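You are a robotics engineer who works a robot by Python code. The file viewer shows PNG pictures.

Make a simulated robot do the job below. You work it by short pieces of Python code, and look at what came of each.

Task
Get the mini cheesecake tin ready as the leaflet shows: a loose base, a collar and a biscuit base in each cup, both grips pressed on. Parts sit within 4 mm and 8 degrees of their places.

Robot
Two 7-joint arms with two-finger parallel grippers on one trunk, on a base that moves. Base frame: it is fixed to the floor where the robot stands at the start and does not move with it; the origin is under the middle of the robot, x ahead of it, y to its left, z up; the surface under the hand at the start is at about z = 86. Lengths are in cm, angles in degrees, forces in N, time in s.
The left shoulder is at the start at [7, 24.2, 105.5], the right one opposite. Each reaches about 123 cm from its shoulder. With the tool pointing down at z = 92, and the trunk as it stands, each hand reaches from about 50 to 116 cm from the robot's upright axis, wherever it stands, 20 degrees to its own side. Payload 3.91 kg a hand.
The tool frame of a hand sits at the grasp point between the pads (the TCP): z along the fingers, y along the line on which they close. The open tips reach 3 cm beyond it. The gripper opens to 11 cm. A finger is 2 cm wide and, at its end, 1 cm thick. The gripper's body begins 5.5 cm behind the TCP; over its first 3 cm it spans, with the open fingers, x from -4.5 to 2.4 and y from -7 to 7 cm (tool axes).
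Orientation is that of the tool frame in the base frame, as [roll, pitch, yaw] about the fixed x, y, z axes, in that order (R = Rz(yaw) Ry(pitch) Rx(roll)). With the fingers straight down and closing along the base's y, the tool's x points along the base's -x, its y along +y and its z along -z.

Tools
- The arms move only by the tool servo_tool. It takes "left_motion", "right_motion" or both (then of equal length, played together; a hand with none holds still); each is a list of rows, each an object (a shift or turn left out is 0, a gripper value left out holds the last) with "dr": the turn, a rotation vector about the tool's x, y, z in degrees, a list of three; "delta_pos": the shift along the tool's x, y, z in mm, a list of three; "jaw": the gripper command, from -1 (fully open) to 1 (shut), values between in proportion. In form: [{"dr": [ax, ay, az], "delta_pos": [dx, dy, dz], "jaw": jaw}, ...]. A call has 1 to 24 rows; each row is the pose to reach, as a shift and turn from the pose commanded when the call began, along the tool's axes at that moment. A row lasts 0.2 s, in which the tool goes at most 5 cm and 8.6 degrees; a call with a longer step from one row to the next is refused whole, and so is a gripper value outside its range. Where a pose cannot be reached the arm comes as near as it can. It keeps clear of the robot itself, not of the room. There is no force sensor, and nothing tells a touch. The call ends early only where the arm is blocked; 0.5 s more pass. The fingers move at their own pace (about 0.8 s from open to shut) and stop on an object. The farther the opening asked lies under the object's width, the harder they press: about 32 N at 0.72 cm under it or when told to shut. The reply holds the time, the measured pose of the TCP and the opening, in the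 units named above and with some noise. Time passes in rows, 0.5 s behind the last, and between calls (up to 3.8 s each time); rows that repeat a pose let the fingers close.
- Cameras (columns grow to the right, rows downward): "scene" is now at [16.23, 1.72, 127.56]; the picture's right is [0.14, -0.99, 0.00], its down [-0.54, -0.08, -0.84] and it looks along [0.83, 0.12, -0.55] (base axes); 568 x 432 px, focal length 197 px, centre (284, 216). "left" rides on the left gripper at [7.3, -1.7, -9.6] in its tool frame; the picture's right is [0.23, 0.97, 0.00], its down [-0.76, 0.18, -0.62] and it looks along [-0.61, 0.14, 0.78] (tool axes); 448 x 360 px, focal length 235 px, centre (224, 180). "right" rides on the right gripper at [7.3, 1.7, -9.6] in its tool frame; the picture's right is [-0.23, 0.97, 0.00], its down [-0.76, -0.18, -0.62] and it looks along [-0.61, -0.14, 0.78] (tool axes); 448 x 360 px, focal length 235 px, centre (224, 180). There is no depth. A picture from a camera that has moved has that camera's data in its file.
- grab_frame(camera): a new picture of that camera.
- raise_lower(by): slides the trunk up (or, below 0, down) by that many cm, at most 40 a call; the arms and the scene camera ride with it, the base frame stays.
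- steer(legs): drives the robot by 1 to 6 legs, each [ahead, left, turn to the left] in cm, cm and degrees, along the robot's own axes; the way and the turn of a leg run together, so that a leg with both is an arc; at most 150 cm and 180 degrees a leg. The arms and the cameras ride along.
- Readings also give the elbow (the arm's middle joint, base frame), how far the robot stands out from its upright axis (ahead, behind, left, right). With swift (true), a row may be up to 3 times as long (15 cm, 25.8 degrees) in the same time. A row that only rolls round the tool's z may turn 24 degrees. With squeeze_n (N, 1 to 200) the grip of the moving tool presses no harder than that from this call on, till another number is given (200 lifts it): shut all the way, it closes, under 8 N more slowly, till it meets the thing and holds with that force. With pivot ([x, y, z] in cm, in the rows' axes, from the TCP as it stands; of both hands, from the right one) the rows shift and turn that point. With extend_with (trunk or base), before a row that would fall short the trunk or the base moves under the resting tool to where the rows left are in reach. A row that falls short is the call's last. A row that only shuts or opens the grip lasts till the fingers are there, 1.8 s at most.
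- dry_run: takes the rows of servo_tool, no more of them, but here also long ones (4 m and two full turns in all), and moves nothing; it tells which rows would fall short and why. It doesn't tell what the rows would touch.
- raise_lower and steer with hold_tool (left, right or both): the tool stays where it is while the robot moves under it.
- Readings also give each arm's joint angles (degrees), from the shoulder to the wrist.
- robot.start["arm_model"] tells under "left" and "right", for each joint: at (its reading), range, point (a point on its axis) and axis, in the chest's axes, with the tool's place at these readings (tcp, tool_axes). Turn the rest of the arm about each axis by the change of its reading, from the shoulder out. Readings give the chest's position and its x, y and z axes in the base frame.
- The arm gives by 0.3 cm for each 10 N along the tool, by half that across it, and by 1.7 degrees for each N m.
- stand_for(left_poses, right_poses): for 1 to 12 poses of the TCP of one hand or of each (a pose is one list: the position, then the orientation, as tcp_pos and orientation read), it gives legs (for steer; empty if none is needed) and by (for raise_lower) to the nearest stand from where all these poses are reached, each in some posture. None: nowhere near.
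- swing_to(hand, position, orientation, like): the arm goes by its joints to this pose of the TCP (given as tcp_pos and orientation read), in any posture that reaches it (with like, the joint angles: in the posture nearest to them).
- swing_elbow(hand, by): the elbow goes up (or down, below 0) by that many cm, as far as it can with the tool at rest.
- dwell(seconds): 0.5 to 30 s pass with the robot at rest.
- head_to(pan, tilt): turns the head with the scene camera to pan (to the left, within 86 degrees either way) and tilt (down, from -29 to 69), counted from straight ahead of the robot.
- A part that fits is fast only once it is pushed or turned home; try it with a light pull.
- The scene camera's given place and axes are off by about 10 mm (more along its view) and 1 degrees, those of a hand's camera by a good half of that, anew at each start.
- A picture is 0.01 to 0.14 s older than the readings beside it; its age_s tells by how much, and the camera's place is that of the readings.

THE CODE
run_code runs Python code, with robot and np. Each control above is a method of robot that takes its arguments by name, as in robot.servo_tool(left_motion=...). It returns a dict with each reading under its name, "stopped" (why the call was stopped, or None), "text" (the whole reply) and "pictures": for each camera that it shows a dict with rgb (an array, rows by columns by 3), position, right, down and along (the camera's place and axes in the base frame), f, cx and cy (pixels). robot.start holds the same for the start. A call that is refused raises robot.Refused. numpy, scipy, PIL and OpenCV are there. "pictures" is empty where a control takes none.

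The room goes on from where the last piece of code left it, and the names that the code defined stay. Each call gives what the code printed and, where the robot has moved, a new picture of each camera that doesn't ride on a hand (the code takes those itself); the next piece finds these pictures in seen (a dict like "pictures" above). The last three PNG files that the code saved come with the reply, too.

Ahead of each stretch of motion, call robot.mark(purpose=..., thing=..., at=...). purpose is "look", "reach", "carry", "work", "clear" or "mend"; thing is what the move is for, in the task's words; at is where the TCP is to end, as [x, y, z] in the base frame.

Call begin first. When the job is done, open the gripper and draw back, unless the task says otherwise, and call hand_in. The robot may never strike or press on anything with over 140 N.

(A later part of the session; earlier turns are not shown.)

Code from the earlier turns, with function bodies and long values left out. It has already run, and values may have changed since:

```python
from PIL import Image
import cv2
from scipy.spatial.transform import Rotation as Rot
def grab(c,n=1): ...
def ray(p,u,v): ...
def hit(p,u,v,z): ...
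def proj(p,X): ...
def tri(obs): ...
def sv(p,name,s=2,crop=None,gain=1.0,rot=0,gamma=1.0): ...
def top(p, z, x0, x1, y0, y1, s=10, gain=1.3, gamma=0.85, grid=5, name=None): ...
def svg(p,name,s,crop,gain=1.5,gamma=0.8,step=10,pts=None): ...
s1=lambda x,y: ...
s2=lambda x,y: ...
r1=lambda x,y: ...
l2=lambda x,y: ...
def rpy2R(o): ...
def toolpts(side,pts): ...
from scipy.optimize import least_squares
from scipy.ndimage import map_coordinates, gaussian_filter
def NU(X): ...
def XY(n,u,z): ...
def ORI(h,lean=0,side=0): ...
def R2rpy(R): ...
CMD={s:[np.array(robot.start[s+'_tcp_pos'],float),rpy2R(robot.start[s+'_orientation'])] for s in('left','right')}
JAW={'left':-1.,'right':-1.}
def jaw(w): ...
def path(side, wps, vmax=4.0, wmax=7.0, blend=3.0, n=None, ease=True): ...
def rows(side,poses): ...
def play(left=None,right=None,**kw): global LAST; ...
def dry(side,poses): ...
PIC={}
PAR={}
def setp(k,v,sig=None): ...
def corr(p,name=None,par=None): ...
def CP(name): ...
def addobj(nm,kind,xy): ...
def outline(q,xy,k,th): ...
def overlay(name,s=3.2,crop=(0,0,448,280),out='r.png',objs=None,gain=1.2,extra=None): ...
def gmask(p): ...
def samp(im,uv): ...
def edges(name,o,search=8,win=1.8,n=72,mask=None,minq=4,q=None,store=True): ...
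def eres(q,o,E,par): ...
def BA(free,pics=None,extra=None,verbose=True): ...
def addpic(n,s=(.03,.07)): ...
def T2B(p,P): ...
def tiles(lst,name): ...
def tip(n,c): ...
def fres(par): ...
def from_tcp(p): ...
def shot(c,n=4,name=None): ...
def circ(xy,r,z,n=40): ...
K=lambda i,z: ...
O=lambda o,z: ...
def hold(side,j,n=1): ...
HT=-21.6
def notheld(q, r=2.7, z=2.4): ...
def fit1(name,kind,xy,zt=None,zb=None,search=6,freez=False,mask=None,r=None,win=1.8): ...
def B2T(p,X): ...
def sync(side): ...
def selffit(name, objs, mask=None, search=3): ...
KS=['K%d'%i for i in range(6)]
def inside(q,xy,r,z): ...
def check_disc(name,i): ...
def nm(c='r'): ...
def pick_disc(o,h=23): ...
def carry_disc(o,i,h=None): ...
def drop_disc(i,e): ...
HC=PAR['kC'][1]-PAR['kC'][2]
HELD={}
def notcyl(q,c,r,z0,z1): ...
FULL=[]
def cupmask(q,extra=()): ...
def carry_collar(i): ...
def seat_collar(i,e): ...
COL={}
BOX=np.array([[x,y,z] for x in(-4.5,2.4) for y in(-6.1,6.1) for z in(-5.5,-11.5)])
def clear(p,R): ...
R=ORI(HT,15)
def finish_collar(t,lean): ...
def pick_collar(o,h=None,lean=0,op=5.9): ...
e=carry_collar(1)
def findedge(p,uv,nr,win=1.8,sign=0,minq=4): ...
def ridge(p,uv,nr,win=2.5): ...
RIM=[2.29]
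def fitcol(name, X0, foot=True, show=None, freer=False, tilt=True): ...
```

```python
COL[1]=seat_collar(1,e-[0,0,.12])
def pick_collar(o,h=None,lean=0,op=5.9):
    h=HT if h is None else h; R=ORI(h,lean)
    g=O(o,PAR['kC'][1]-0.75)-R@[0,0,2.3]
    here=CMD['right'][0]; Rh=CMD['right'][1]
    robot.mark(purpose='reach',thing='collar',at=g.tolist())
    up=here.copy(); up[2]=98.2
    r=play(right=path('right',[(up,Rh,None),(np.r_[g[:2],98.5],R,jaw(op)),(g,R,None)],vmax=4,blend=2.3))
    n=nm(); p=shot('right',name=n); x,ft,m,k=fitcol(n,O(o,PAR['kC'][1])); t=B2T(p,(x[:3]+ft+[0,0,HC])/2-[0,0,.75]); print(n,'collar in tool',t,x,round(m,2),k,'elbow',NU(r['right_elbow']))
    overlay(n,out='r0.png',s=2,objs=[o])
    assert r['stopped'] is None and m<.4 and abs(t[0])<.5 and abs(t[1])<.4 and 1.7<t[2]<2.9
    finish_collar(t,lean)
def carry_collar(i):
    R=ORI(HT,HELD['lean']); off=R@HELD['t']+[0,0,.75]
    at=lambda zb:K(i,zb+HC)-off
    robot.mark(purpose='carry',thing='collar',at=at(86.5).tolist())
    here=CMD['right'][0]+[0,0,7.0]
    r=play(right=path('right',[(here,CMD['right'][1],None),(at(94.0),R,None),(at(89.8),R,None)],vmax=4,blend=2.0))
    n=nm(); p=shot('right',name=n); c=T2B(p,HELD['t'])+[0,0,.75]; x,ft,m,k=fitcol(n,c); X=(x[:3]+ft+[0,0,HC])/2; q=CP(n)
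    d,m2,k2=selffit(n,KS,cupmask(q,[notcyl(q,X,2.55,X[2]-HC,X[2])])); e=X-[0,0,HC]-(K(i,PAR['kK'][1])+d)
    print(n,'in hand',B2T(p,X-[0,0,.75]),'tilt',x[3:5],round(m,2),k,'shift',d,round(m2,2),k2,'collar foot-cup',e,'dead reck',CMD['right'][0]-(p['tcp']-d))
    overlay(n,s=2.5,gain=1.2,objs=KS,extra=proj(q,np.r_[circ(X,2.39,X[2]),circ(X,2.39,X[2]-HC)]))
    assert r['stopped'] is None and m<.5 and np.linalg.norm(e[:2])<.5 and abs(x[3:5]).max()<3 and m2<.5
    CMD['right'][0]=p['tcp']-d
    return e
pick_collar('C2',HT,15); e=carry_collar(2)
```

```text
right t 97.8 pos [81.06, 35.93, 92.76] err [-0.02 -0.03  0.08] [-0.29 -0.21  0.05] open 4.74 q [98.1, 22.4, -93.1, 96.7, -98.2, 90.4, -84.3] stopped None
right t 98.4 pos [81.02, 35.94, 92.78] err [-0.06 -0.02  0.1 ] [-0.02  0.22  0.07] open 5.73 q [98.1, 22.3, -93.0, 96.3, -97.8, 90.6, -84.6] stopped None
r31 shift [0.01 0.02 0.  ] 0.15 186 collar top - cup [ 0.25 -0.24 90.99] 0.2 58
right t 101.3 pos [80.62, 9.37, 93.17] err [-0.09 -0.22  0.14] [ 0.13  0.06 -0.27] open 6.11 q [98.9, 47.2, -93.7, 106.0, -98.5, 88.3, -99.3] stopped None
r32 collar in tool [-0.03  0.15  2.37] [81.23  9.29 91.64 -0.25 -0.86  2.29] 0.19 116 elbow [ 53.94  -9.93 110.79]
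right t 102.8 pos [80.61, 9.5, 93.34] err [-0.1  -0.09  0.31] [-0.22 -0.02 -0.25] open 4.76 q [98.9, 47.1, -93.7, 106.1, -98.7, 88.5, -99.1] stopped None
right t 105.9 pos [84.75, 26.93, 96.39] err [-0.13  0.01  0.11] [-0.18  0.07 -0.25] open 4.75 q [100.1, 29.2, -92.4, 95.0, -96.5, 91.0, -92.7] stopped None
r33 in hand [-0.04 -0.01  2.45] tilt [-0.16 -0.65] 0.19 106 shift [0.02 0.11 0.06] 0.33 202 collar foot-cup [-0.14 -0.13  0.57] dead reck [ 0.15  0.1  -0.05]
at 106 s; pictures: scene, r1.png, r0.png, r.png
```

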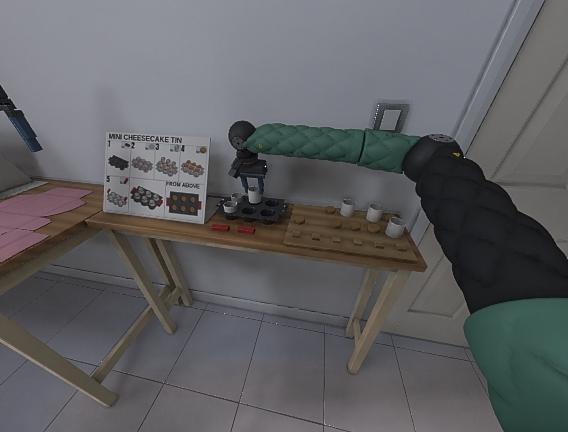

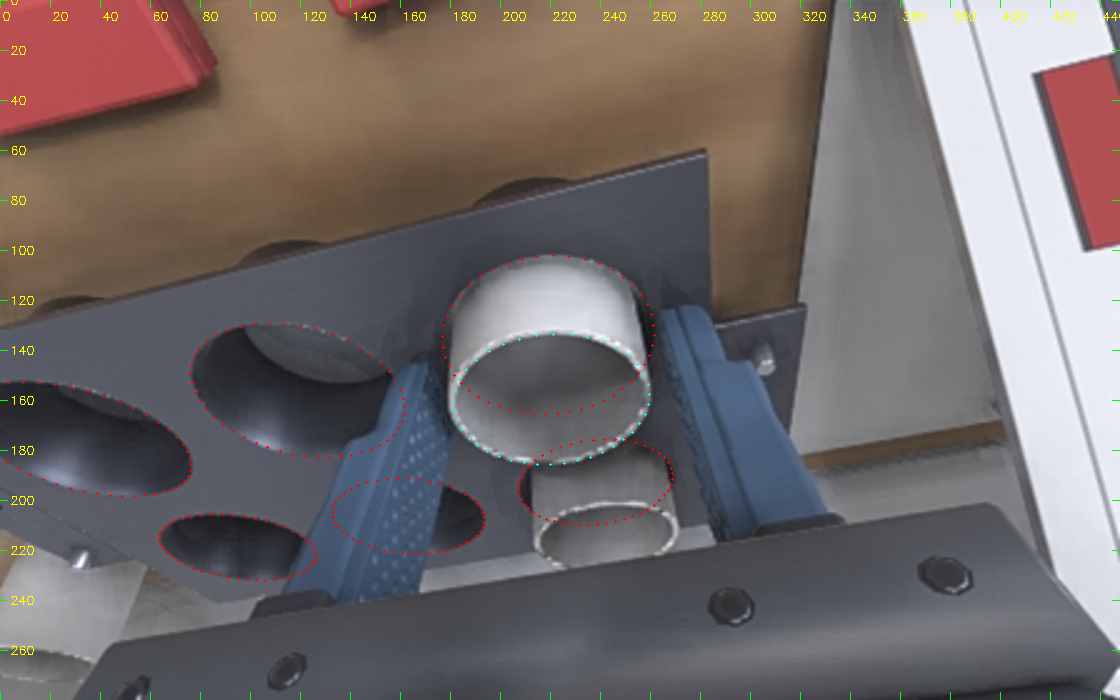

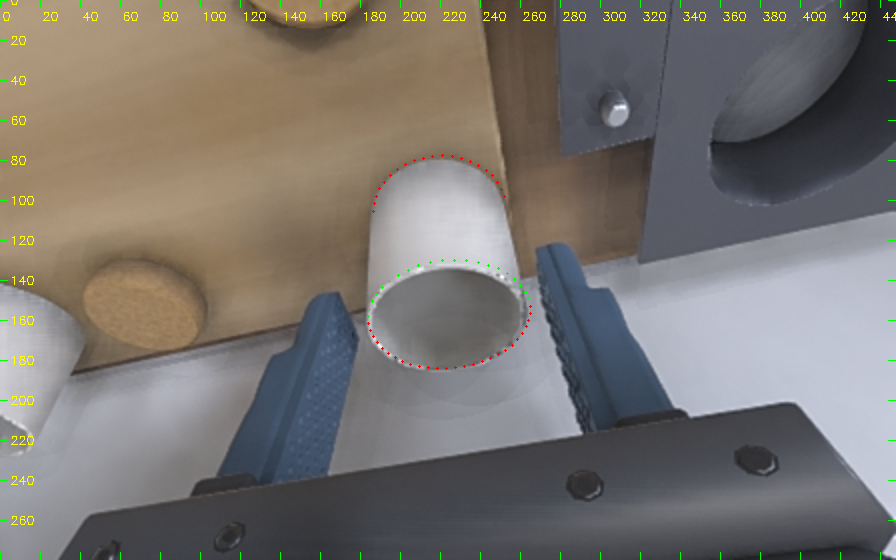

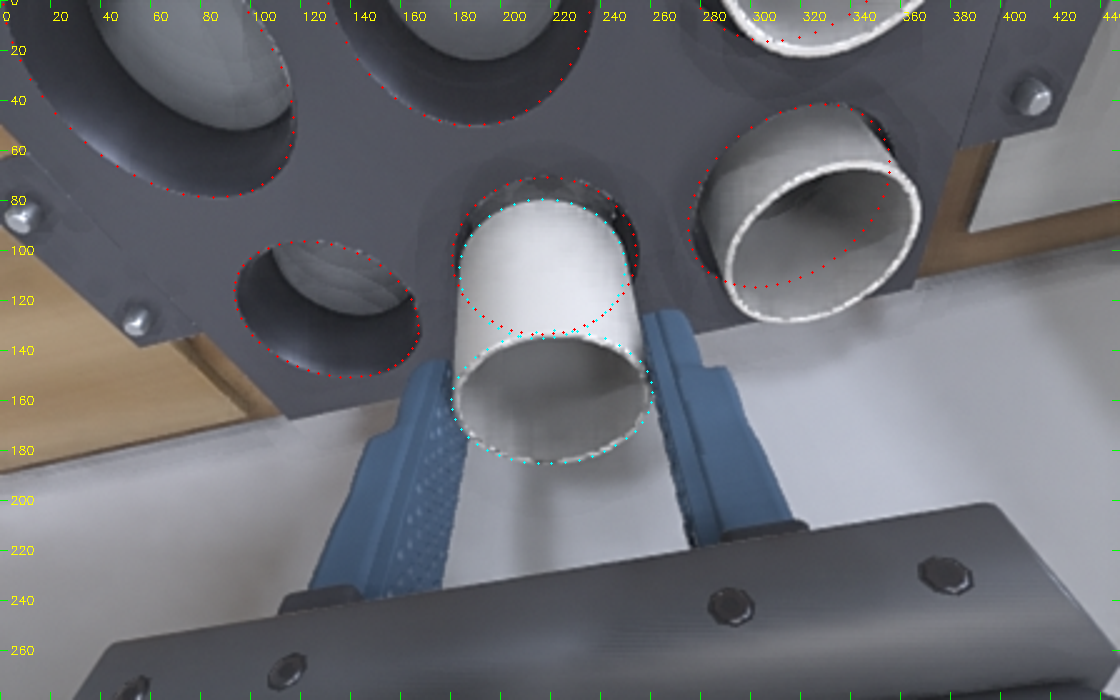

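```python
def seat_collar(i,e):
    p0,R=CMD['right']; a=p0-np.r_[e[:2],0]; dz=e[2]+(PAR['kK'][1]-86.27)-0.15
    ps=[(a-[0,0,dz*f],R,1.0) for f in(.1,.4,.72,.93,1,1)]
    r=play(right=ps)
    robot.mark(purpose='clear',thing='collar',at=ps[-1][0].tolist())
    r=play(right=hold('right',jaw(5.7)))
    n=nm(); p=shot('right',name=n); q=CP(n); FULL.append(i)
    d,m2,k2=selffit(n,KS,cupmask(q))
    x,ft,m,k=fitcol(n,K(i,86.27+HC)+d,foot=False,tilt=False); X=x[:3]
    print(n,'shift',d,round(m2,2),k2,'collar top - cup',X-K(i,0)-d,round(m,2),k)
    overlay(n,s=2.5,gain=1.2,objs=KS,out='r1.png',extra=proj(q,circ(X,2.29,X[2])))
    return X-d
for n,i in(('r28',0),('r31',1)):
    d=selffit(n,KS,cupmask(CP(n)))[0]; x,ft,m,k=fitcol(n,K(i,86.27+HC)+d,foot=False,tilt=False); COL[i]=x[:3]-d; print(n,COL[i]-K(i,0),m,k)
COL[2]=seat_collar(2,e)
pick_collar('C4',HT,15); e=carry_collar(3)
```

```text
r28 [ 0.05  0.13 91.31] 0.21451937738596027 93
r31 [-0.17 -0.   91.3 ] 0.18998173816607256 84
right t 107.2 pos [84.96, 26.88, 93.0] err [ 0.09 -0.07  0.02] [-0.18  0.07 -0.25] open 4.75 q [98.1, 29.2, -93.3, 95.3, -98.3, 89.4, -92.1] stopped None
right t 108.0 pos [84.9, 26.72, 93.09] err [ 0.03 -0.23  0.11] [ 0.04  0.09 -0.3 ] open 5.68 q [98.1, 29.4, -93.2, 95.5, -98.2, 89.1, -92.1] stopped None
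r34 shift [ 0.02 -0.08  0.1 ] 0.43 179 collar top - cup [-0.06  0.   91.28] 0.18 91
right t 111.8 pos [74.12, -7.35, 93.15] err [-0.05 -0.07  0.12] [-0.09  0.04 -0.03] open 5.88 q [99.3, 65.5, -93.4, 113.4, -98.8, 87.6, -110.5] stopped None
r35 collar in tool [-0.   -0.02  2.32] [74.64 -7.58 91.66 -0.39 -0.84  2.29] 0.19 104 elbow [ 45.15 -24.82 109.15]
right t 113.3 pos [74.12, -7.28, 93.15] err [-0.05  0.    0.12] [-0.23  0.2  -0.08] open 4.75 q [99.3, 65.3, -93.4, 113.3, -98.7, 87.8, -110.5] stopped None
right t 117.2 pos [78.55, 29.42, 96.37] err [ 0.11 -0.05  0.13] [ 0.09 -0.04 -0.07] open 4.75 q [101.3, 29.6, -92.7, 103.0, -95.4, 91.5, -85.3] stopped None
r36 in hand [-0.01  0.01  2.33] tilt [-0.13 -0.97] 0.19 109 shift [ 0.01 -0.    0.08] 0.3 123 collar foot-cup [ 0.12 -0.03  0.64] dead reck [-0.1   0.05 -0.05]
at 117 s; pictures: scene, r1.png, r0.png, r.png
```

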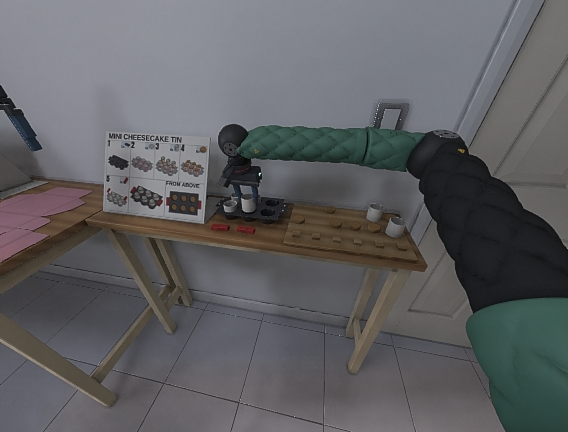

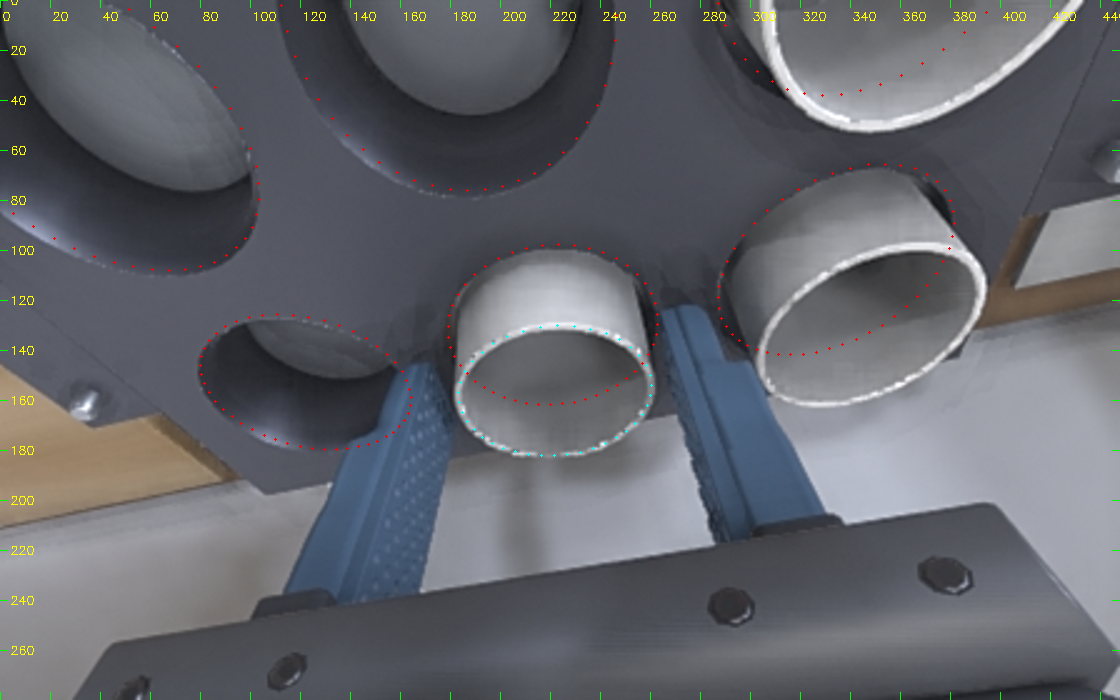

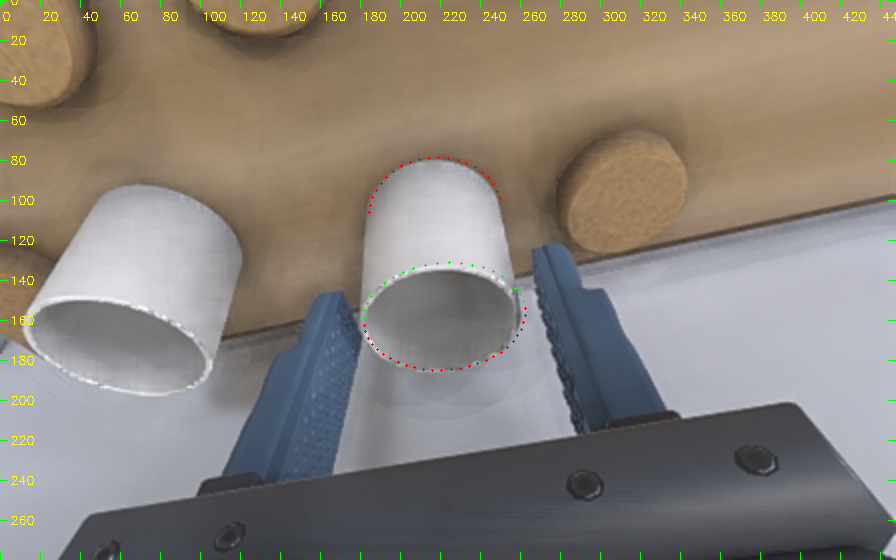

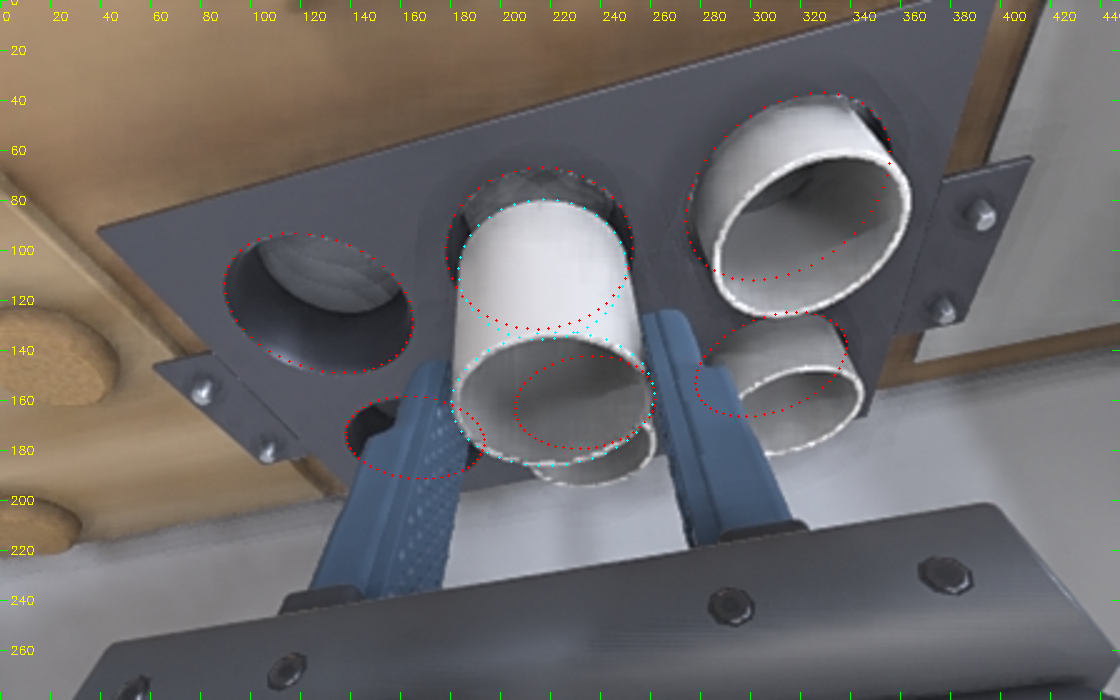

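```python
COL[3]=seat_collar(3,e)
pick_collar('C5',HT,15); e=carry_collar(4); COL[4]=seat_collar(4,e); Image.open('r1.png').save('r2.png')
pick_collar('C1',HT,0); e=carry_collar(5)
Image.open('r2.png').save('r2.png')
```

```text
right t 118.5 pos [78.48, 29.55, 92.9] err [0.06 0.1  0.03] [ 0.04  0.09 -0.1 ] open 4.75 q [99.3, 29.6, -93.8, 103.7, -97.4, 90.1, -84.4] stopped None
right t 119.1 pos [78.47, 29.57, 92.85] err [ 0.05  0.12 -0.02] [-0.09  0.04 -0.13] open 5.76 q [99.3, 29.6, -93.8, 103.6, -97.4, 90.1, -84.4] stopped None
r37 shift [ 0.04  0.09 -0.  ] 0.22 121 collar top - cup [ 0.11  0.04 91.31] 0.17 92
right t 123.5 pos [69.13, -15.56, 93.03] err [ 0.02 -0.05 -0.  ] [0. 0. 0.] open 5.86 q [98.6, 75.5, -92.3, 116.9, -98.9, 87.3, -117.1] stopped None
r38 collar in tool [-0.05 -0.03  2.34] [ 69.69 -15.82  91.53  -0.2   -0.81   2.29] 0.17 112 elbow [ 38.77 -31.38 107.65]
right t 124.9 pos [69.08, -15.38, 93.23] err [-0.03  0.13  0.2 ] [-0.02  0.22  0.07] open 4.67 q [98.7, 75.4, -92.2, 116.8, -98.8, 87.5, -117.1] stopped None
right t 128.9 pos [82.13, 20.46, 96.15] err [-0.18  0.04 -0.1 ] [-0.11  0.26  0.05] open 4.67 q [98.6, 36.5, -90.6, 101.3, -97.6, 91.8, -94.1] stopped None
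r39 in hand [ 0.01 -0.01  2.36] tilt [-0.32 -0.61] 0.19 111 shift [-0.01 -0.07 -0.09] 0.29 117 collar foot-cup [-0.23  0.12  0.55] dead reck [ 0.17 -0.11  0.01]
right t 130.2 pos [82.42, 20.16, 92.94] err [ 0.05 -0.25  0.03] [-0.11  0.26  0.05] open 4.67 q [97.4, 36.6, -92.4, 101.4, -99.0, 89.6, -93.8] stopped None
right t 130.8 pos [82.42, 20.17, 92.9] err [ 0.05 -0.24 -0.01] [-0.02  0.22 -0.03] open 5.67 q [97.4, 36.6, -92.4, 101.4, -99.0, 89.6, -93.8] stopped None
r40 shift [-0.02 -0.17  0.01] 0.29 110 collar top - cup [ 0.01 -0.03 91.34] 0.18 82
right t 135.1 pos [60.3, -17.43, 93.3] err [ 0.06 -0.1   0.19] [-0.22 -0.02 -0.  ] open 5.84 q [94.7, 81.7, -87.0, 120.1, -85.9, 96.0, -119.9] stopped None
r41 collar in tool [0.14 0.05 2.36] [ 60.17 -17.32  91.69  -0.48  -0.58   2.29] 0.14 122 elbow [ 34.18 -35.1  106.82]
right t 136.9 pos [60.3, -17.43, 93.32] err [ 0.06 -0.1   0.21] [-0.06  0.13  0.  ] open 4.75 q [94.7, 81.7, -86.9, 120.0, -85.8, 96.1, -119.9] stopped None
right t 141.2 pos [76.79, 22.64, 96.38] err [ 0.24 -0.06  0.02] [-0.09  0.04  0.1 ] open 4.75 q [96.0, 36.5, -86.6, 102.4, -84.1, 95.6, -92.1] stopped None
r42 in hand [ 0.12 -0.01  2.4 ] tilt [-0.06 -0.33] 0.19 108 shift [ 0.06 -0.02  0.01] 0.25 130 collar foot-cup [ 0.19 -0.06  0.57] dead reck [-0.18  0.05 -0.01]
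at 141 s; pictures: scene, r0.png, r.png, r2.png
```

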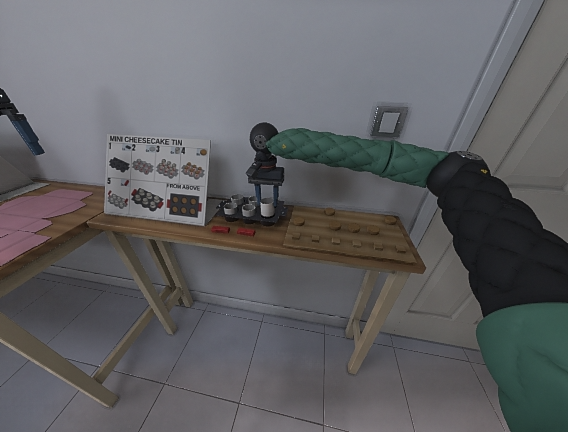

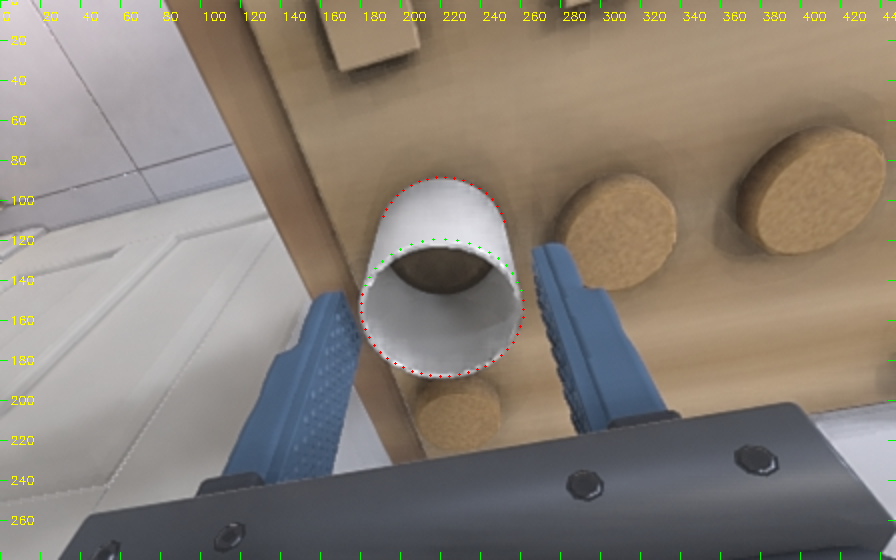

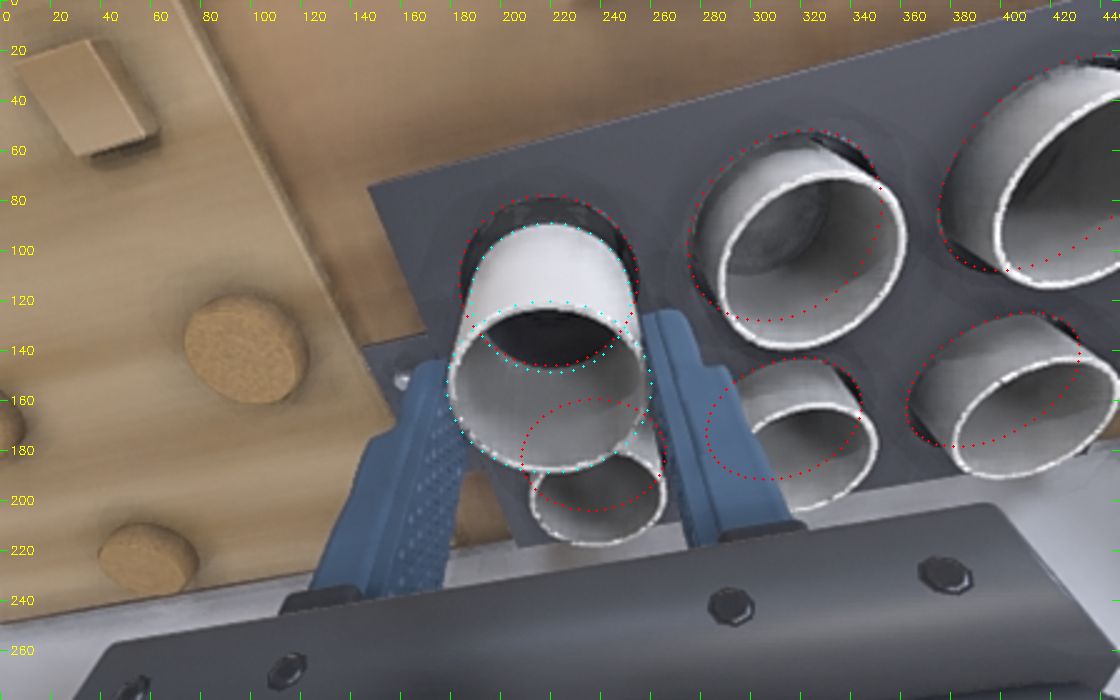

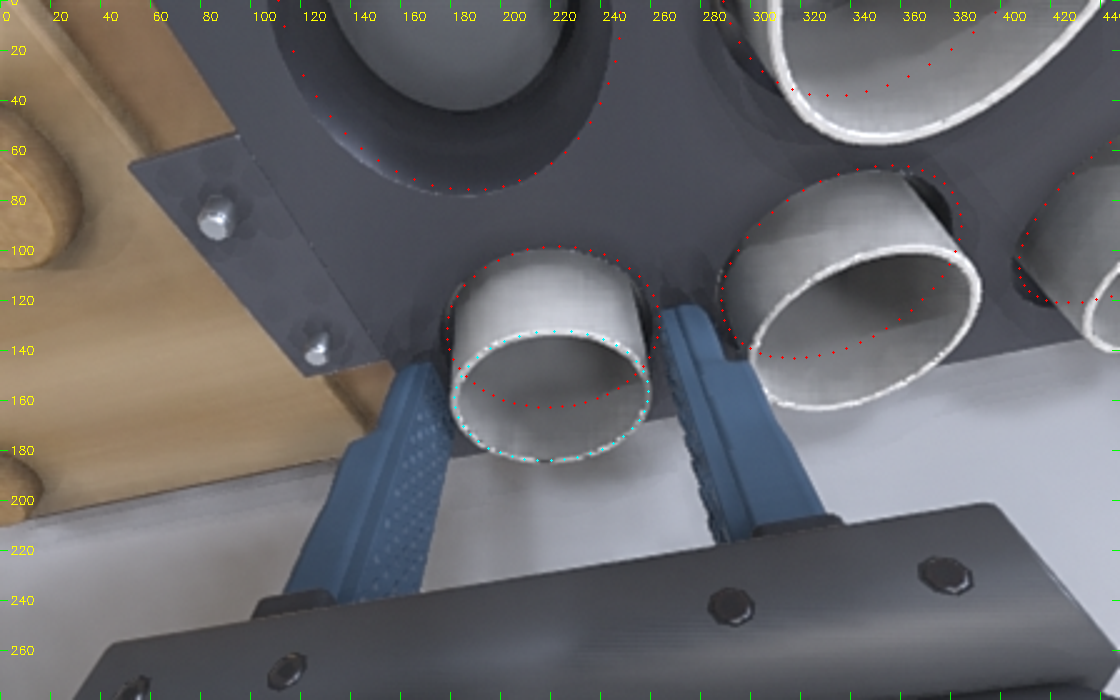

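```python
COL[5]=seat_collar(5,e)
def prep(p):
    if 'sm' not in p: p['sm']=gaussian_filter(np.asarray(p['rgb'],float),(.6,.6,0)); p['mask']=gmask(p)
def rimobs(name,c,mask=None,win=3.0):
    p=PIC[name]; prep(p); q=CP(name); fm=cv2.erode(p['mask'],np.ones((5,5),np.uint8))
    th=np.linspace(0,2*np.pi,72,endpoint=False); dd=np.c_[np.cos(th),np.sin(th),0*th]; tt=np.c_[-np.sin(th),np.cos(th),0*th]
    X=c+2.29*dd
    if ((X-q['position'])@q['along']).min()<2: return None
    uv=proj(q,X); t=proj(q,X+.02*tt)-uv; t/=np.linalg.norm(t,axis=1)[:,None]; nr=np.c_[t[:,1],-t[:,0]]
    v=(uv[:,0]>3)&(uv[:,0]<445)&(uv[:,1]>3)&(uv[:,1]<357); v&=fm[np.clip(uv[:,1].astype(int),0,359),np.clip(uv[:,0].astype(int),0,447)]==0
    if mask: v&=mask(X,None,th)
    e,w=ridge(p,uv,nr,win); v&=w
    return (dd[v]*2.29,e[v],nr[v]) if v.sum()>10 else None
def rimfit(name,mask=None,own=None):
    # shift of all rims in this picture; rim 'own' gets its own xy
    q=CP(name); x=np.zeros(5)
    cen=lambda i,x:COL[i]+x[:3]+(np.r_[x[3:5],0] if i==own else 0)
    for it in range(4):
        ob={i:rimobs(name,cen(i,x),mask,4 if it==0 else 1.5) for i in COL}; ob={i:o for i,o in ob.items() if o}
        f=lambda x:np.concatenate([((proj(q,cen(i,x)+o[0])-o[1])*o[2]).sum(1) for i,o in ob.items()]+[x[:3]*2,x[3:5]*5])
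        s=least_squares(f,x,loss='cauchy',f_scale=.4); x=s.x
    return x,float(np.median(abs(s.fun))),{i:len(o[0]) for i,o in ob.items()}
for i in COL: COL[i][2]=91.31
for n,ids in(('r43',range(6)),('r42',range(5)),('r40',range(5)),('r39',range(4)),('r37',range(4))):
    sv_=dict(COL); COL={i:sv_[i] for i in ids}
    x,m,k=rimfit(n); print(n,x[:3],round(m,2),k,{i:rimfit(n,own=i)[0][3:] for i in k}); COL=sv_
print({i:COL[i]-K(i,0) for i in COL})
```

```text
right t 142.5 pos [76.48, 22.61, 93.12] err [-0.06 -0.11  0.1 ] [-0.19  0.07  0.1 ] open 4.75 q [94.0, 36.8, -87.5, 103.4, -86.2, 93.8, -91.7] stopped None
right t 143.1 pos [76.47, 22.62, 93.08] err [-0.07 -0.1   0.06] [-0.21  0.3   0.  ] open 5.73 q [93.9, 36.8, -87.5, 103.3, -86.2, 93.9, -91.7] stopped None
r43 shift [-0.01 -0.08  0.06] 0.31 113 collar top - cup [-0.12 -0.01 91.37] 0.2 85
r43 [ 0.01 -0.1   0.07] 0.21 {0: 22, 1: 13, 2: 12, 3: 57, 4: 20, 5: 65} {0: array([-0.03, -0.03]), 1: array([ 0.01, -0.01]), 2: array([-0.01,  0.03]), 3: array([0.  , 0.01]), 4: array([-0.  ,  0.02]), 5: array([ 0.02, -0.01])}
r42 [ 0.09 -0.01 -0.01] 0.22 {0: 65, 1: 39, 2: 40, 3: 72, 4: 59} {0: array([-0.01,  0.  ]), 1: array([ 0.01, -0.03]), 2: array([0.01, 0.02]), 3: array([-0.02, -0.02]), 4: array([0.05, 0.06])}
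r40 [-0.   -0.19  0.01] 0.18 {0: 14, 2: 58, 3: 28, 4: 62} {0: array([ 0.01, -0.04]), 2: array([-0.01,  0.01]), 3: array([0.  , 0.01]), 4: array([0.01, 0.01])}
r39 [ 0.01 -0.09 -0.09] 0.18 {0: 36, 2: 72, 3: 23} {0: array([-0.04, -0.03]), 2: array([-0.01,  0.03]), 3: array([ 0.03, -0.02])}
r37 [0.03 0.09 0.  ] 0.17 {0: 25, 1: 55, 2: 47, 3: 69} {0: array([-0.01, -0.02]), 1: array([0.02, 0.01]), 2: array([-0.05,  0.04]), 3: array([-0., -0.])}
{0: array([ 0.05,  0.13, 91.31]), 1: array([-0.17, -0.  , 91.31]), 2: array([-0.06,  0.  , 91.31]), 3: array([ 0.11,  0.04, 91.31]), 4: array([ 0.01, -0.03, 91.31]), 5: array([-0.12, -0.01, 91.31])}
at 143 s; pictures: scene, r1.png
```

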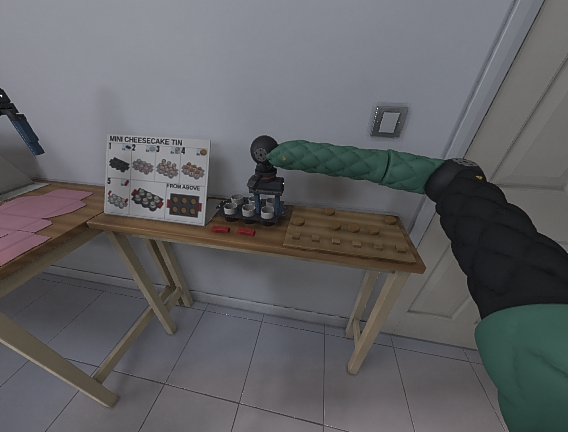

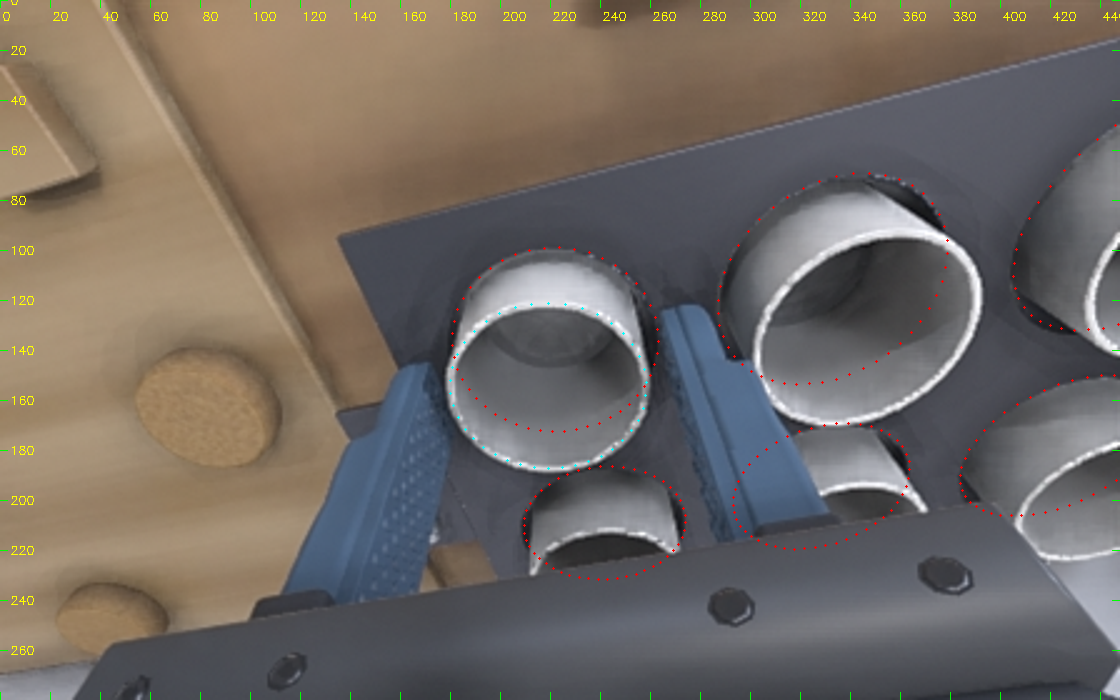

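```python
CMD['right'][0]=PIC['r43']['tcp']-rimfit('r43')[0][:3]
HB=PAR['kB'][1]-PAR['kB'][2]
def pick_bis(o,lean=0,op=5.1):
    R=ORI(HT,lean); g=O(o,PAR['kB'][1]-0.35)-R@[0,0,2.62]      # tips about 0.73 under the top face
    here=CMD['right'][0]; Rh=CMD['right'][1]
    robot.mark(purpose='reach',thing='biscuit base',at=g.tolist())
    up=here.copy(); up[2]=97.2
    r=play(right=path('right',[(up,Rh,None),(np.r_[g[:2],97.2],R,jaw(op)),(g,R,None)],vmax=4,blend=2.3))
    n=nm(); p=shot('right',name=n); X,m,k=fit1(n,'kB',PAR[o],PAR['kB'][1],freez=False,search=4); t=B2T(p,X-[0,0,.35])
    X2,m2,k2=fit1(n,'kB',PAR[o],PAR['kB'][1],freez=True,search=4)
    print(n,'biscuit in tool',t,round(m,2),k,'free z',B2T(p,X2-[0,0,.35]),round(m2,2),'elbow',NU(r['right_elbow']))
    overlay(n,out='r0.png',s=4,crop=(110,70,330,220),objs=[o])
    assert r['stopped'] is None and m<.6 and abs(t[0])<.4 and abs(t[1])<.45 and 2.3<t[2]<2.85
    r=play(right=hold('right',1.0),squeeze_n=7)
    assert 3.4<r['right_opening']<4.1
    t[1]=0; HELD.update(t=t,lean=lean)
def carry_bis(i):
    R=ORI(HT,HELD['lean']); off=R@HELD['t']+[0,0,.35]
    at=lambda zb:np.r_[COL[i][:2],zb+HB]-off
    robot.mark(purpose='carry',thing='biscuit base',at=at(90.9).tolist())
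    here=CMD['right'][0]+[0,0,7.2]
    r=play(right=path('right',[(here,CMD['right'][1],None),(at(94.2),R,None),(at(91.75),R,None)],vmax=4,blend=2.2))
    n=nm(); p=shot('right',name=n); q=CP(n); c=T2B(p,HELD['t'])+[0,0,.35]
    X,m,k=fit1(n,'kB',c,c[2],freez=True,search=3); X1,m1,k1=fit1(n,'kB',c,c[2],freez=False,search=3)
    x,m2,k2=rimfit(n,notcyl(q,X,2.15,X[2]-HB,X[2]),own=i); cc=COL[i]+x[:3]+np.r_[x[3:5],0]; e=X-[0,0,HB]-cc; e1=X1-[0,0,HB]-cc
    print(n,'in hand',B2T(p,X-[0,0,.35]),round(m,2),k,'fixed z',B2T(p,X1-[0,0,.35]),round(m1,2),'shift',x,round(m2,2),k2,'biscuit foot-rim',e,e1,'dead reck',CMD['right'][0]-(p['tcp']-x[:3]))
    overlay(n,s=5,crop=(120,70,320,220),gain=1.2,objs=['K%d'%i],extra=proj(q,np.r_[circ(X,PAR['kB'][0],X[2]),circ(X,PAR['kB'][0],X[2]-HB),circ(cc,2.29,cc[2])]))
    CMD['right'][0]=p['tcp']-x[:3]
    assert r['stopped'] is None and m<.5 and np.linalg.norm(e[:2])<.5 and m2<.5
    return (e+e1)/2
pick_bis('B0'); e=carry_bis(0)
```

```text
right t 146.0 pos [72.73, 11.9, 90.26] err [ 0.09 -0.05  0.07] [-0.13 -0.06  0.1 ] open 5.14 q [92.3, 48.8, -88.5, 111.2, -88.0, 92.2, -96.0] stopped None
r44 biscuit in tool [ 0.03 -0.07  2.69] 0.2 60 free z [ 0.05 -0.06  2.65] 0.23 elbow [ 53.68 -11.4  107.62]
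right t 147.4 pos [72.51, 11.93, 90.24] err [-0.13 -0.02  0.05] [-0.19  0.07  0.1 ] open 3.98 q [92.2, 48.8, -88.5, 111.3, -87.9, 92.3, -96.0] stopped None
right t 150.3 pos [88.15, 33.16, 95.21] err [ 0.03 -0.12 -0.19] [-0.19  0.07  0.1 ] open 3.97 q [95.6, 20.7, -87.9, 80.0, -86.0, 94.7, -99.0] stopped None
r45 in hand [0.08 0.01 2.48] 0.38 51 fixed z [-0.02 -0.03  2.69] 0.44 shift [ 0.01 -0.06 -0.13 -0.06  0.01] 0.22 {0: 29, 1: 38, 2: 64, 3: 59, 4: 72} biscuit foot-rim [ 0.03 -0.05  0.59] [ 0.11 -0.12  0.38] dead reck [-0.02  0.06  0.06]
at 150 s; pictures: scene, r0.png, r.png
```

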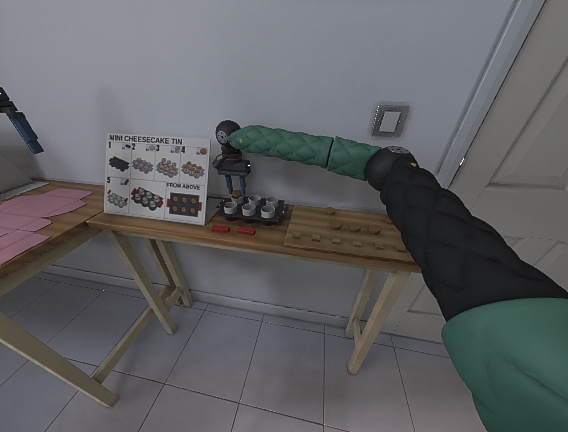

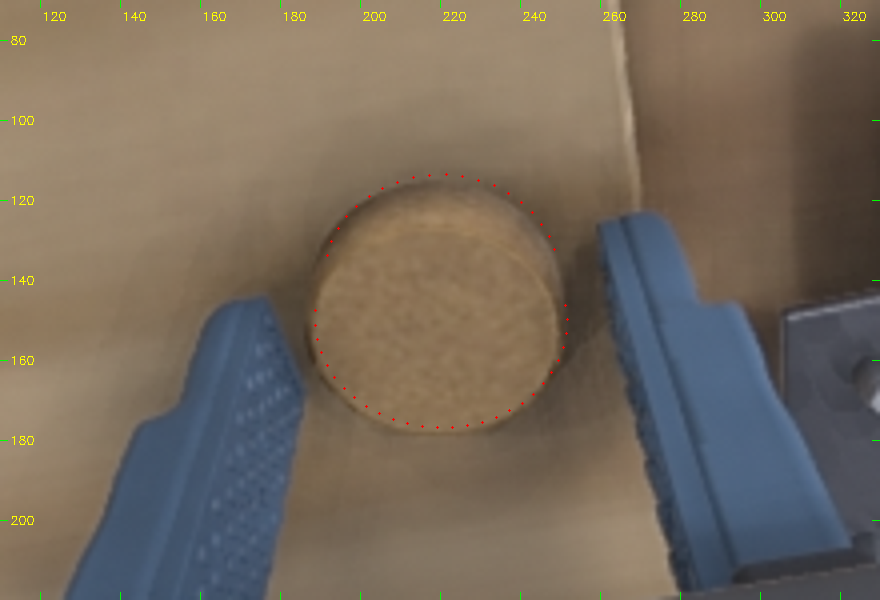

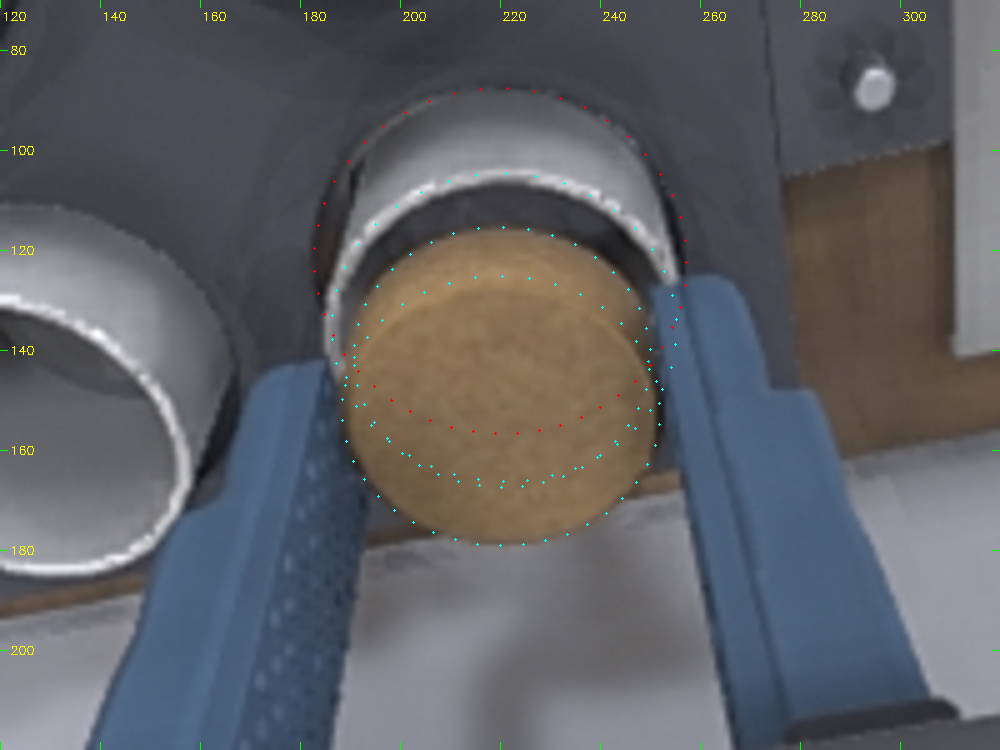

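```python
def drop_bis(i,e):
    p0,R=CMD['right']; a=p0-np.r_[e[:2],0]
    low=min((p0+R@[x,0,3.03])[2] for x in(-.95,.95)); dz=low-(91.31+.17)
    ps=[(a-[0,0,dz*f],R,1.0) for f in(.15,.7,1,1)]
    r=play(right=ps)
    n=nm(); p=shot('right',name=n); svg(p,'r2.png',5,(120,70,320,220),gain=1.2)
    robot.mark(purpose='clear',thing='biscuit base',at=ps[-1][0].tolist())
    r=play(right=hold('right',jaw(5.1)))
    n=nm(); p=shot('right',name=n); x,m,k=rimfit(n,own=i); print(n,'shift',x,round(m,2),k)
    q=CP(n); cc=COL[i]+x[:3]
    svg(q,'r1.png',5,(120,70,320,220),gain=1.6,pts=[(a,b,(0,255,255)) for a,b in proj(q,circ(cc,1.9,86.27+HB+x[2],24))])
    CMD['right'][0]=p['tcp']-x[:3]
drop_bis(0,np.array([0.09,-0.10,0]))
```

```text
right t 151.1 pos [88.07, 33.39, 94.49] err [ 0.02  0.07 -0.02] [-0.19  0.07  0.1 ] open 3.97 q [95.1, 20.7, -88.0, 80.2, -86.3, 94.2, -98.8] stopped None
right t 151.7 pos [88.16, 33.36, 94.69] err [0.11 0.04 0.18] [-0.15  0.17  0.2 ] open 5.05 q [95.1, 20.8, -88.1, 80.2, -86.3, 94.3, -98.8] stopped None
r47 shift [ 0.14  0.05  0.16 -0.03  0.01] 0.28 {0: 72, 1: 40, 2: 54, 3: 57, 4: 58}
at 152 s; pictures: scene, r2.png, r1.png
```

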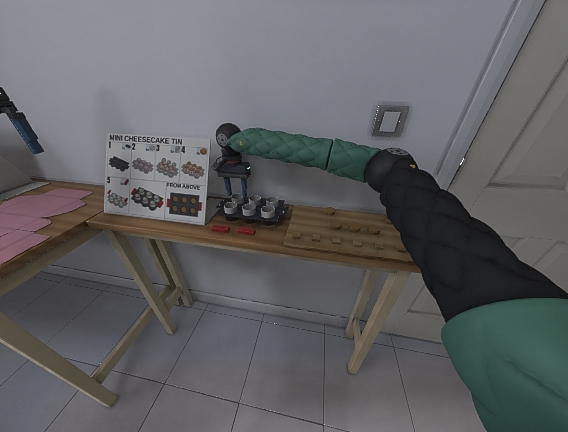

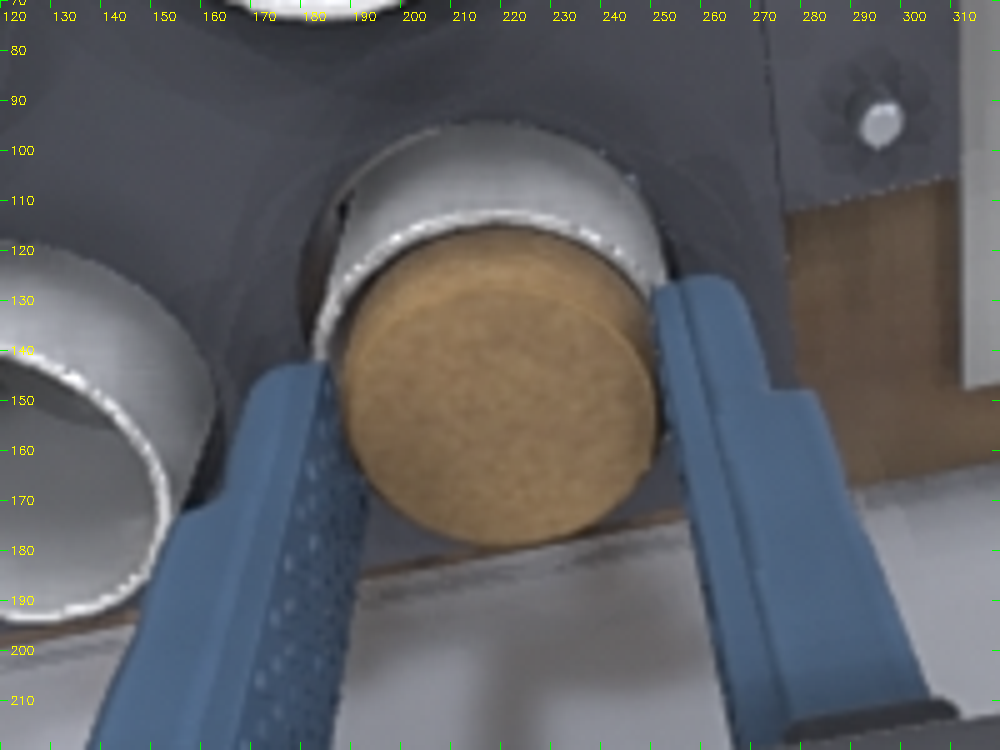

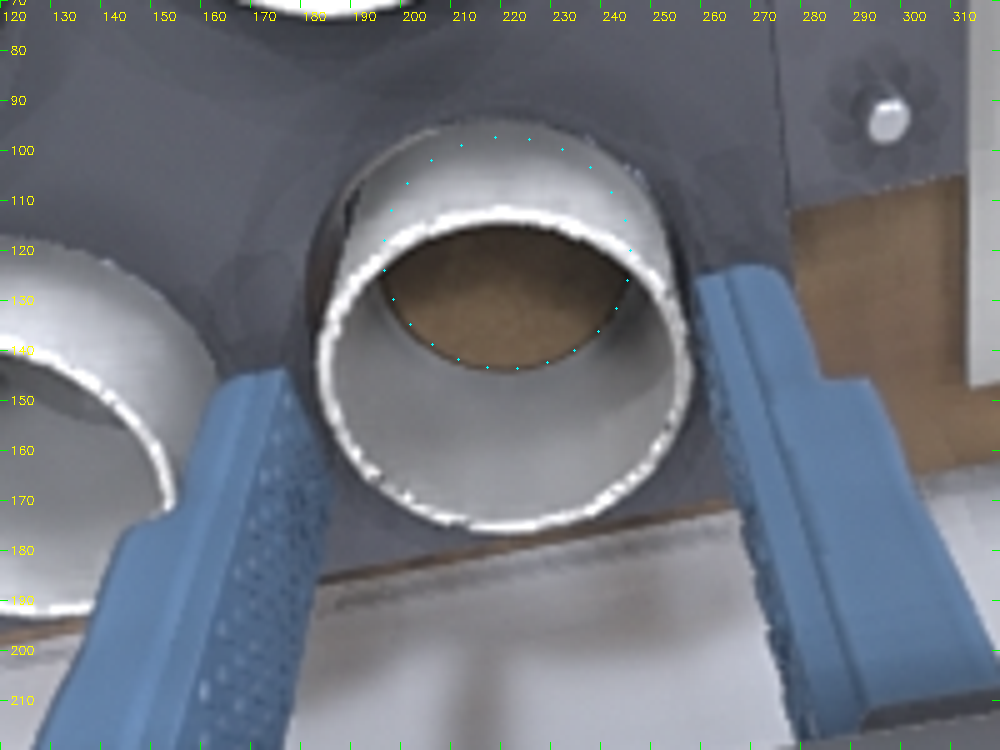

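```python
def carry_bis(i):
    R=ORI(HT,HELD['lean']); off=R@HELD['t']+[0,0,.35]
    at=lambda zb:np.r_[COL[i][:2],zb+HB]-off
    robot.mark(purpose='carry',thing='biscuit base',at=at(90.9).tolist())
    here=CMD['right'][0]+[0,0,7.2]
    r=play(right=path('right',[(here,CMD['right'][1],None),(at(94.2),R,None),(at(91.75),R,None)],vmax=4,blend=2.2))
    n=nm(); p=shot('right',name=n); q=CP(n); c=T2B(p,HELD['t'])+[0,0,.35]
    X,m,k=fit1(n,'kB',c,c[2]-.14,zb=c[2]-HB+.14,r=2.0,freez=True,search=3); X[2]+=.14
    X1,m1,k1=fit1(n,'kB',c,c[2]-.14,zb=c[2]-HB+.14,r=2.0,freez=False,search=3); X1[2]+=.14
    x,m2,k2=rimfit(n,notcyl(q,X,2.15,X[2]-HB,X[2]),own=i); cc=COL[i]+x[:3]+np.r_[x[3:5],0]*.5; e=X-[0,0,HB]-cc; e1=X1-[0,0,HB]-cc
    print(n,'in hand',B2T(p,X-[0,0,.35]),round(m,2),k,'fixed z',B2T(p,X1-[0,0,.35]),round(m1,2),'shift',x,round(m2,2),k2,'biscuit foot-rim',e,e1,'dead reck',CMD['right'][0]-(p['tcp']-x[:3]))
    overlay(n,s=5,crop=(120,70,320,220),gain=1.2,objs=['K%d'%i],extra=proj(q,np.r_[circ(X,2,X[2]-.14),circ(X,2,X[2]-HB+.14),circ(cc,2.29,cc[2])]))
    CMD['right'][0]=p['tcp']-x[:3]
    assert r['stopped'] is None and m<.5 and np.linalg.norm(e[:2])<.5 and m2<.5 and np.linalg.norm((e-e1)[:2])<.2
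    return (e+e1)/2
def pair(a,b,out):
    A,B=Image.open(a),Image.open(b); im=Image.new('RGB',(1400,525)); im.paste(A.resize((700,525)),(0,0)); im.paste(B.resize((700,525)),(700,0)); im.save(out)
pick_bis('B1'); e=carry_bis(1); drop_bis(1,e); pair('r2.png','r1.png','a.bmp')
pick_bis('B2'); e=carry_bis(2); drop_bis(2,e); pair('r2.png','r1.png','b.bmp')
Image.open('r.png').save('r.png'); Image.open('a.bmp').save('a.png'); Image.open('b.bmp').save('b.png')
```

```text
right t 155.2 pos [67.88, -0.02, 90.29] err [-0.03  0.01  0.1 ] [-0.15  0.17  0.2 ] open 5.05 q [93.2, 62.4, -88.8, 117.2, -87.2, 92.9, -103.7] stopped None
r48 biscuit in tool [-0.06  0.06  2.72] 0.3 61 free z [-0.04  0.07  2.68] 0.26 elbow [ 47.2  -22.56 107.09]
right t 156.4 pos [67.85, 0.11, 90.36] err [-0.06  0.14  0.17] [0.2  0.24 0.1 ] open 3.97 q [93.1, 62.5, -88.6, 117.1, -86.9, 92.7, -103.8] stopped None
right t 159.7 pos [81.35, 35.73, 95.52] err [ 0.01 -0.04  0.09] [-0.09  0.04  0.1 ] open 3.97 q [96.6, 22.0, -88.1, 89.6, -84.4, 94.1, -90.5] stopped None
r49 in hand [-0.04  0.01  2.63] 0.12 50 fixed z [-0.08 -0.    2.72] 0.2 shift [-0.05 -0.09  0.12 -0.04  0.04] 0.21 {0: 36, 1: 29, 3: 59, 4: 46, 5: 72} biscuit foot-rim [0.05 0.04 0.5 ] [0.09 0.02 0.42] dead reck [-0.06 -0.05  0.02]
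right t 160.5 pos [81.27, 35.73, 94.61] err [-0.06 -0.06  0.1 ] [-0.04 -0.09  0.1 ] open 3.97 q [96.2, 22.1, -88.4, 89.9, -84.8, 93.6, -90.5] stopped None
right t 161.1 pos [81.26, 35.74, 94.65] err [-0.07 -0.05  0.14] [-0.09  0.04  0.1 ] open 5.09 q [96.2, 22.1, -88.4, 89.9, -84.7, 93.7, -90.5] stopped None
r51 shift [-0.09 -0.06  0.03  0.01 -0.  ] 0.22 {0: 38, 1: 72, 3: 51, 4: 35, 5: 62}
right t 164.9 pos [65.44, -6.07, 90.14] err [-0.19 -0.15 -0.05] [-0.09  0.04  0.1 ] open 5.09 q [94.7, 69.2, -89.8, 118.8, -86.7, 93.0, -108.8] stopped None
r52 biscuit in tool [-0.04  0.1   2.57] 0.26 64 free z [-0.09  0.09  2.64] 0.28 elbow [ 43.01 -27.4  106.95]
right t 166.6 pos [65.48, -6.04, 90.17] err [-0.15 -0.12 -0.02] [-0.21  0.3   0.2 ] open 3.99 q [94.7, 69.1, -89.7, 118.7, -86.6, 93.3, -108.8] stopped None
right t 169.8 pos [85.36, 26.65, 95.17] err [-0.02 -0.05 -0.11] [-0.34  0.24  0.2 ] open 3.99 q [95.8, 28.2, -87.5, 87.8, -85.4, 95.3, -98.6] stopped None
r53 in hand [-0.08  0.01  2.53] 0.19 49 fixed z [-0.1   0.01  2.57] 0.18 shift [ 0.08 -0.07 -0.02 -0.05  0.02] 0.31 {0: 71, 1: 25, 2: 27, 3: 45, 4: 58, 5: 70} biscuit foot-rim [-0.05 -0.    0.39] [-0.04 -0.01  0.35] dead reck [ 0.1  -0.02  0.09]
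right t 170.6 pos [85.35, 26.63, 94.36] err [ 0.03 -0.1  -0.15] [-0.34  0.24  0.2 ] open 3.99 q [95.4, 28.2, -87.7, 87.7, -85.7, 94.9, -98.7] stopped None
right t 171.2 pos [85.41, 26.58, 94.57] err [ 0.09 -0.15  0.06] [-0.3   0.33  0.2 ] open 5.06 q [95.4, 28.2, -87.7, 87.8, -85.7, 95.0, -98.7] stopped None
r55 shift [ 0.07 -0.09 -0.01 -0.02  0.01] 0.26 {0: 71, 1: 24, 2: 72, 3: 43, 4: 52, 5: 60}
at 171 s; pictures: scene, r.png, a.png, b.png
```

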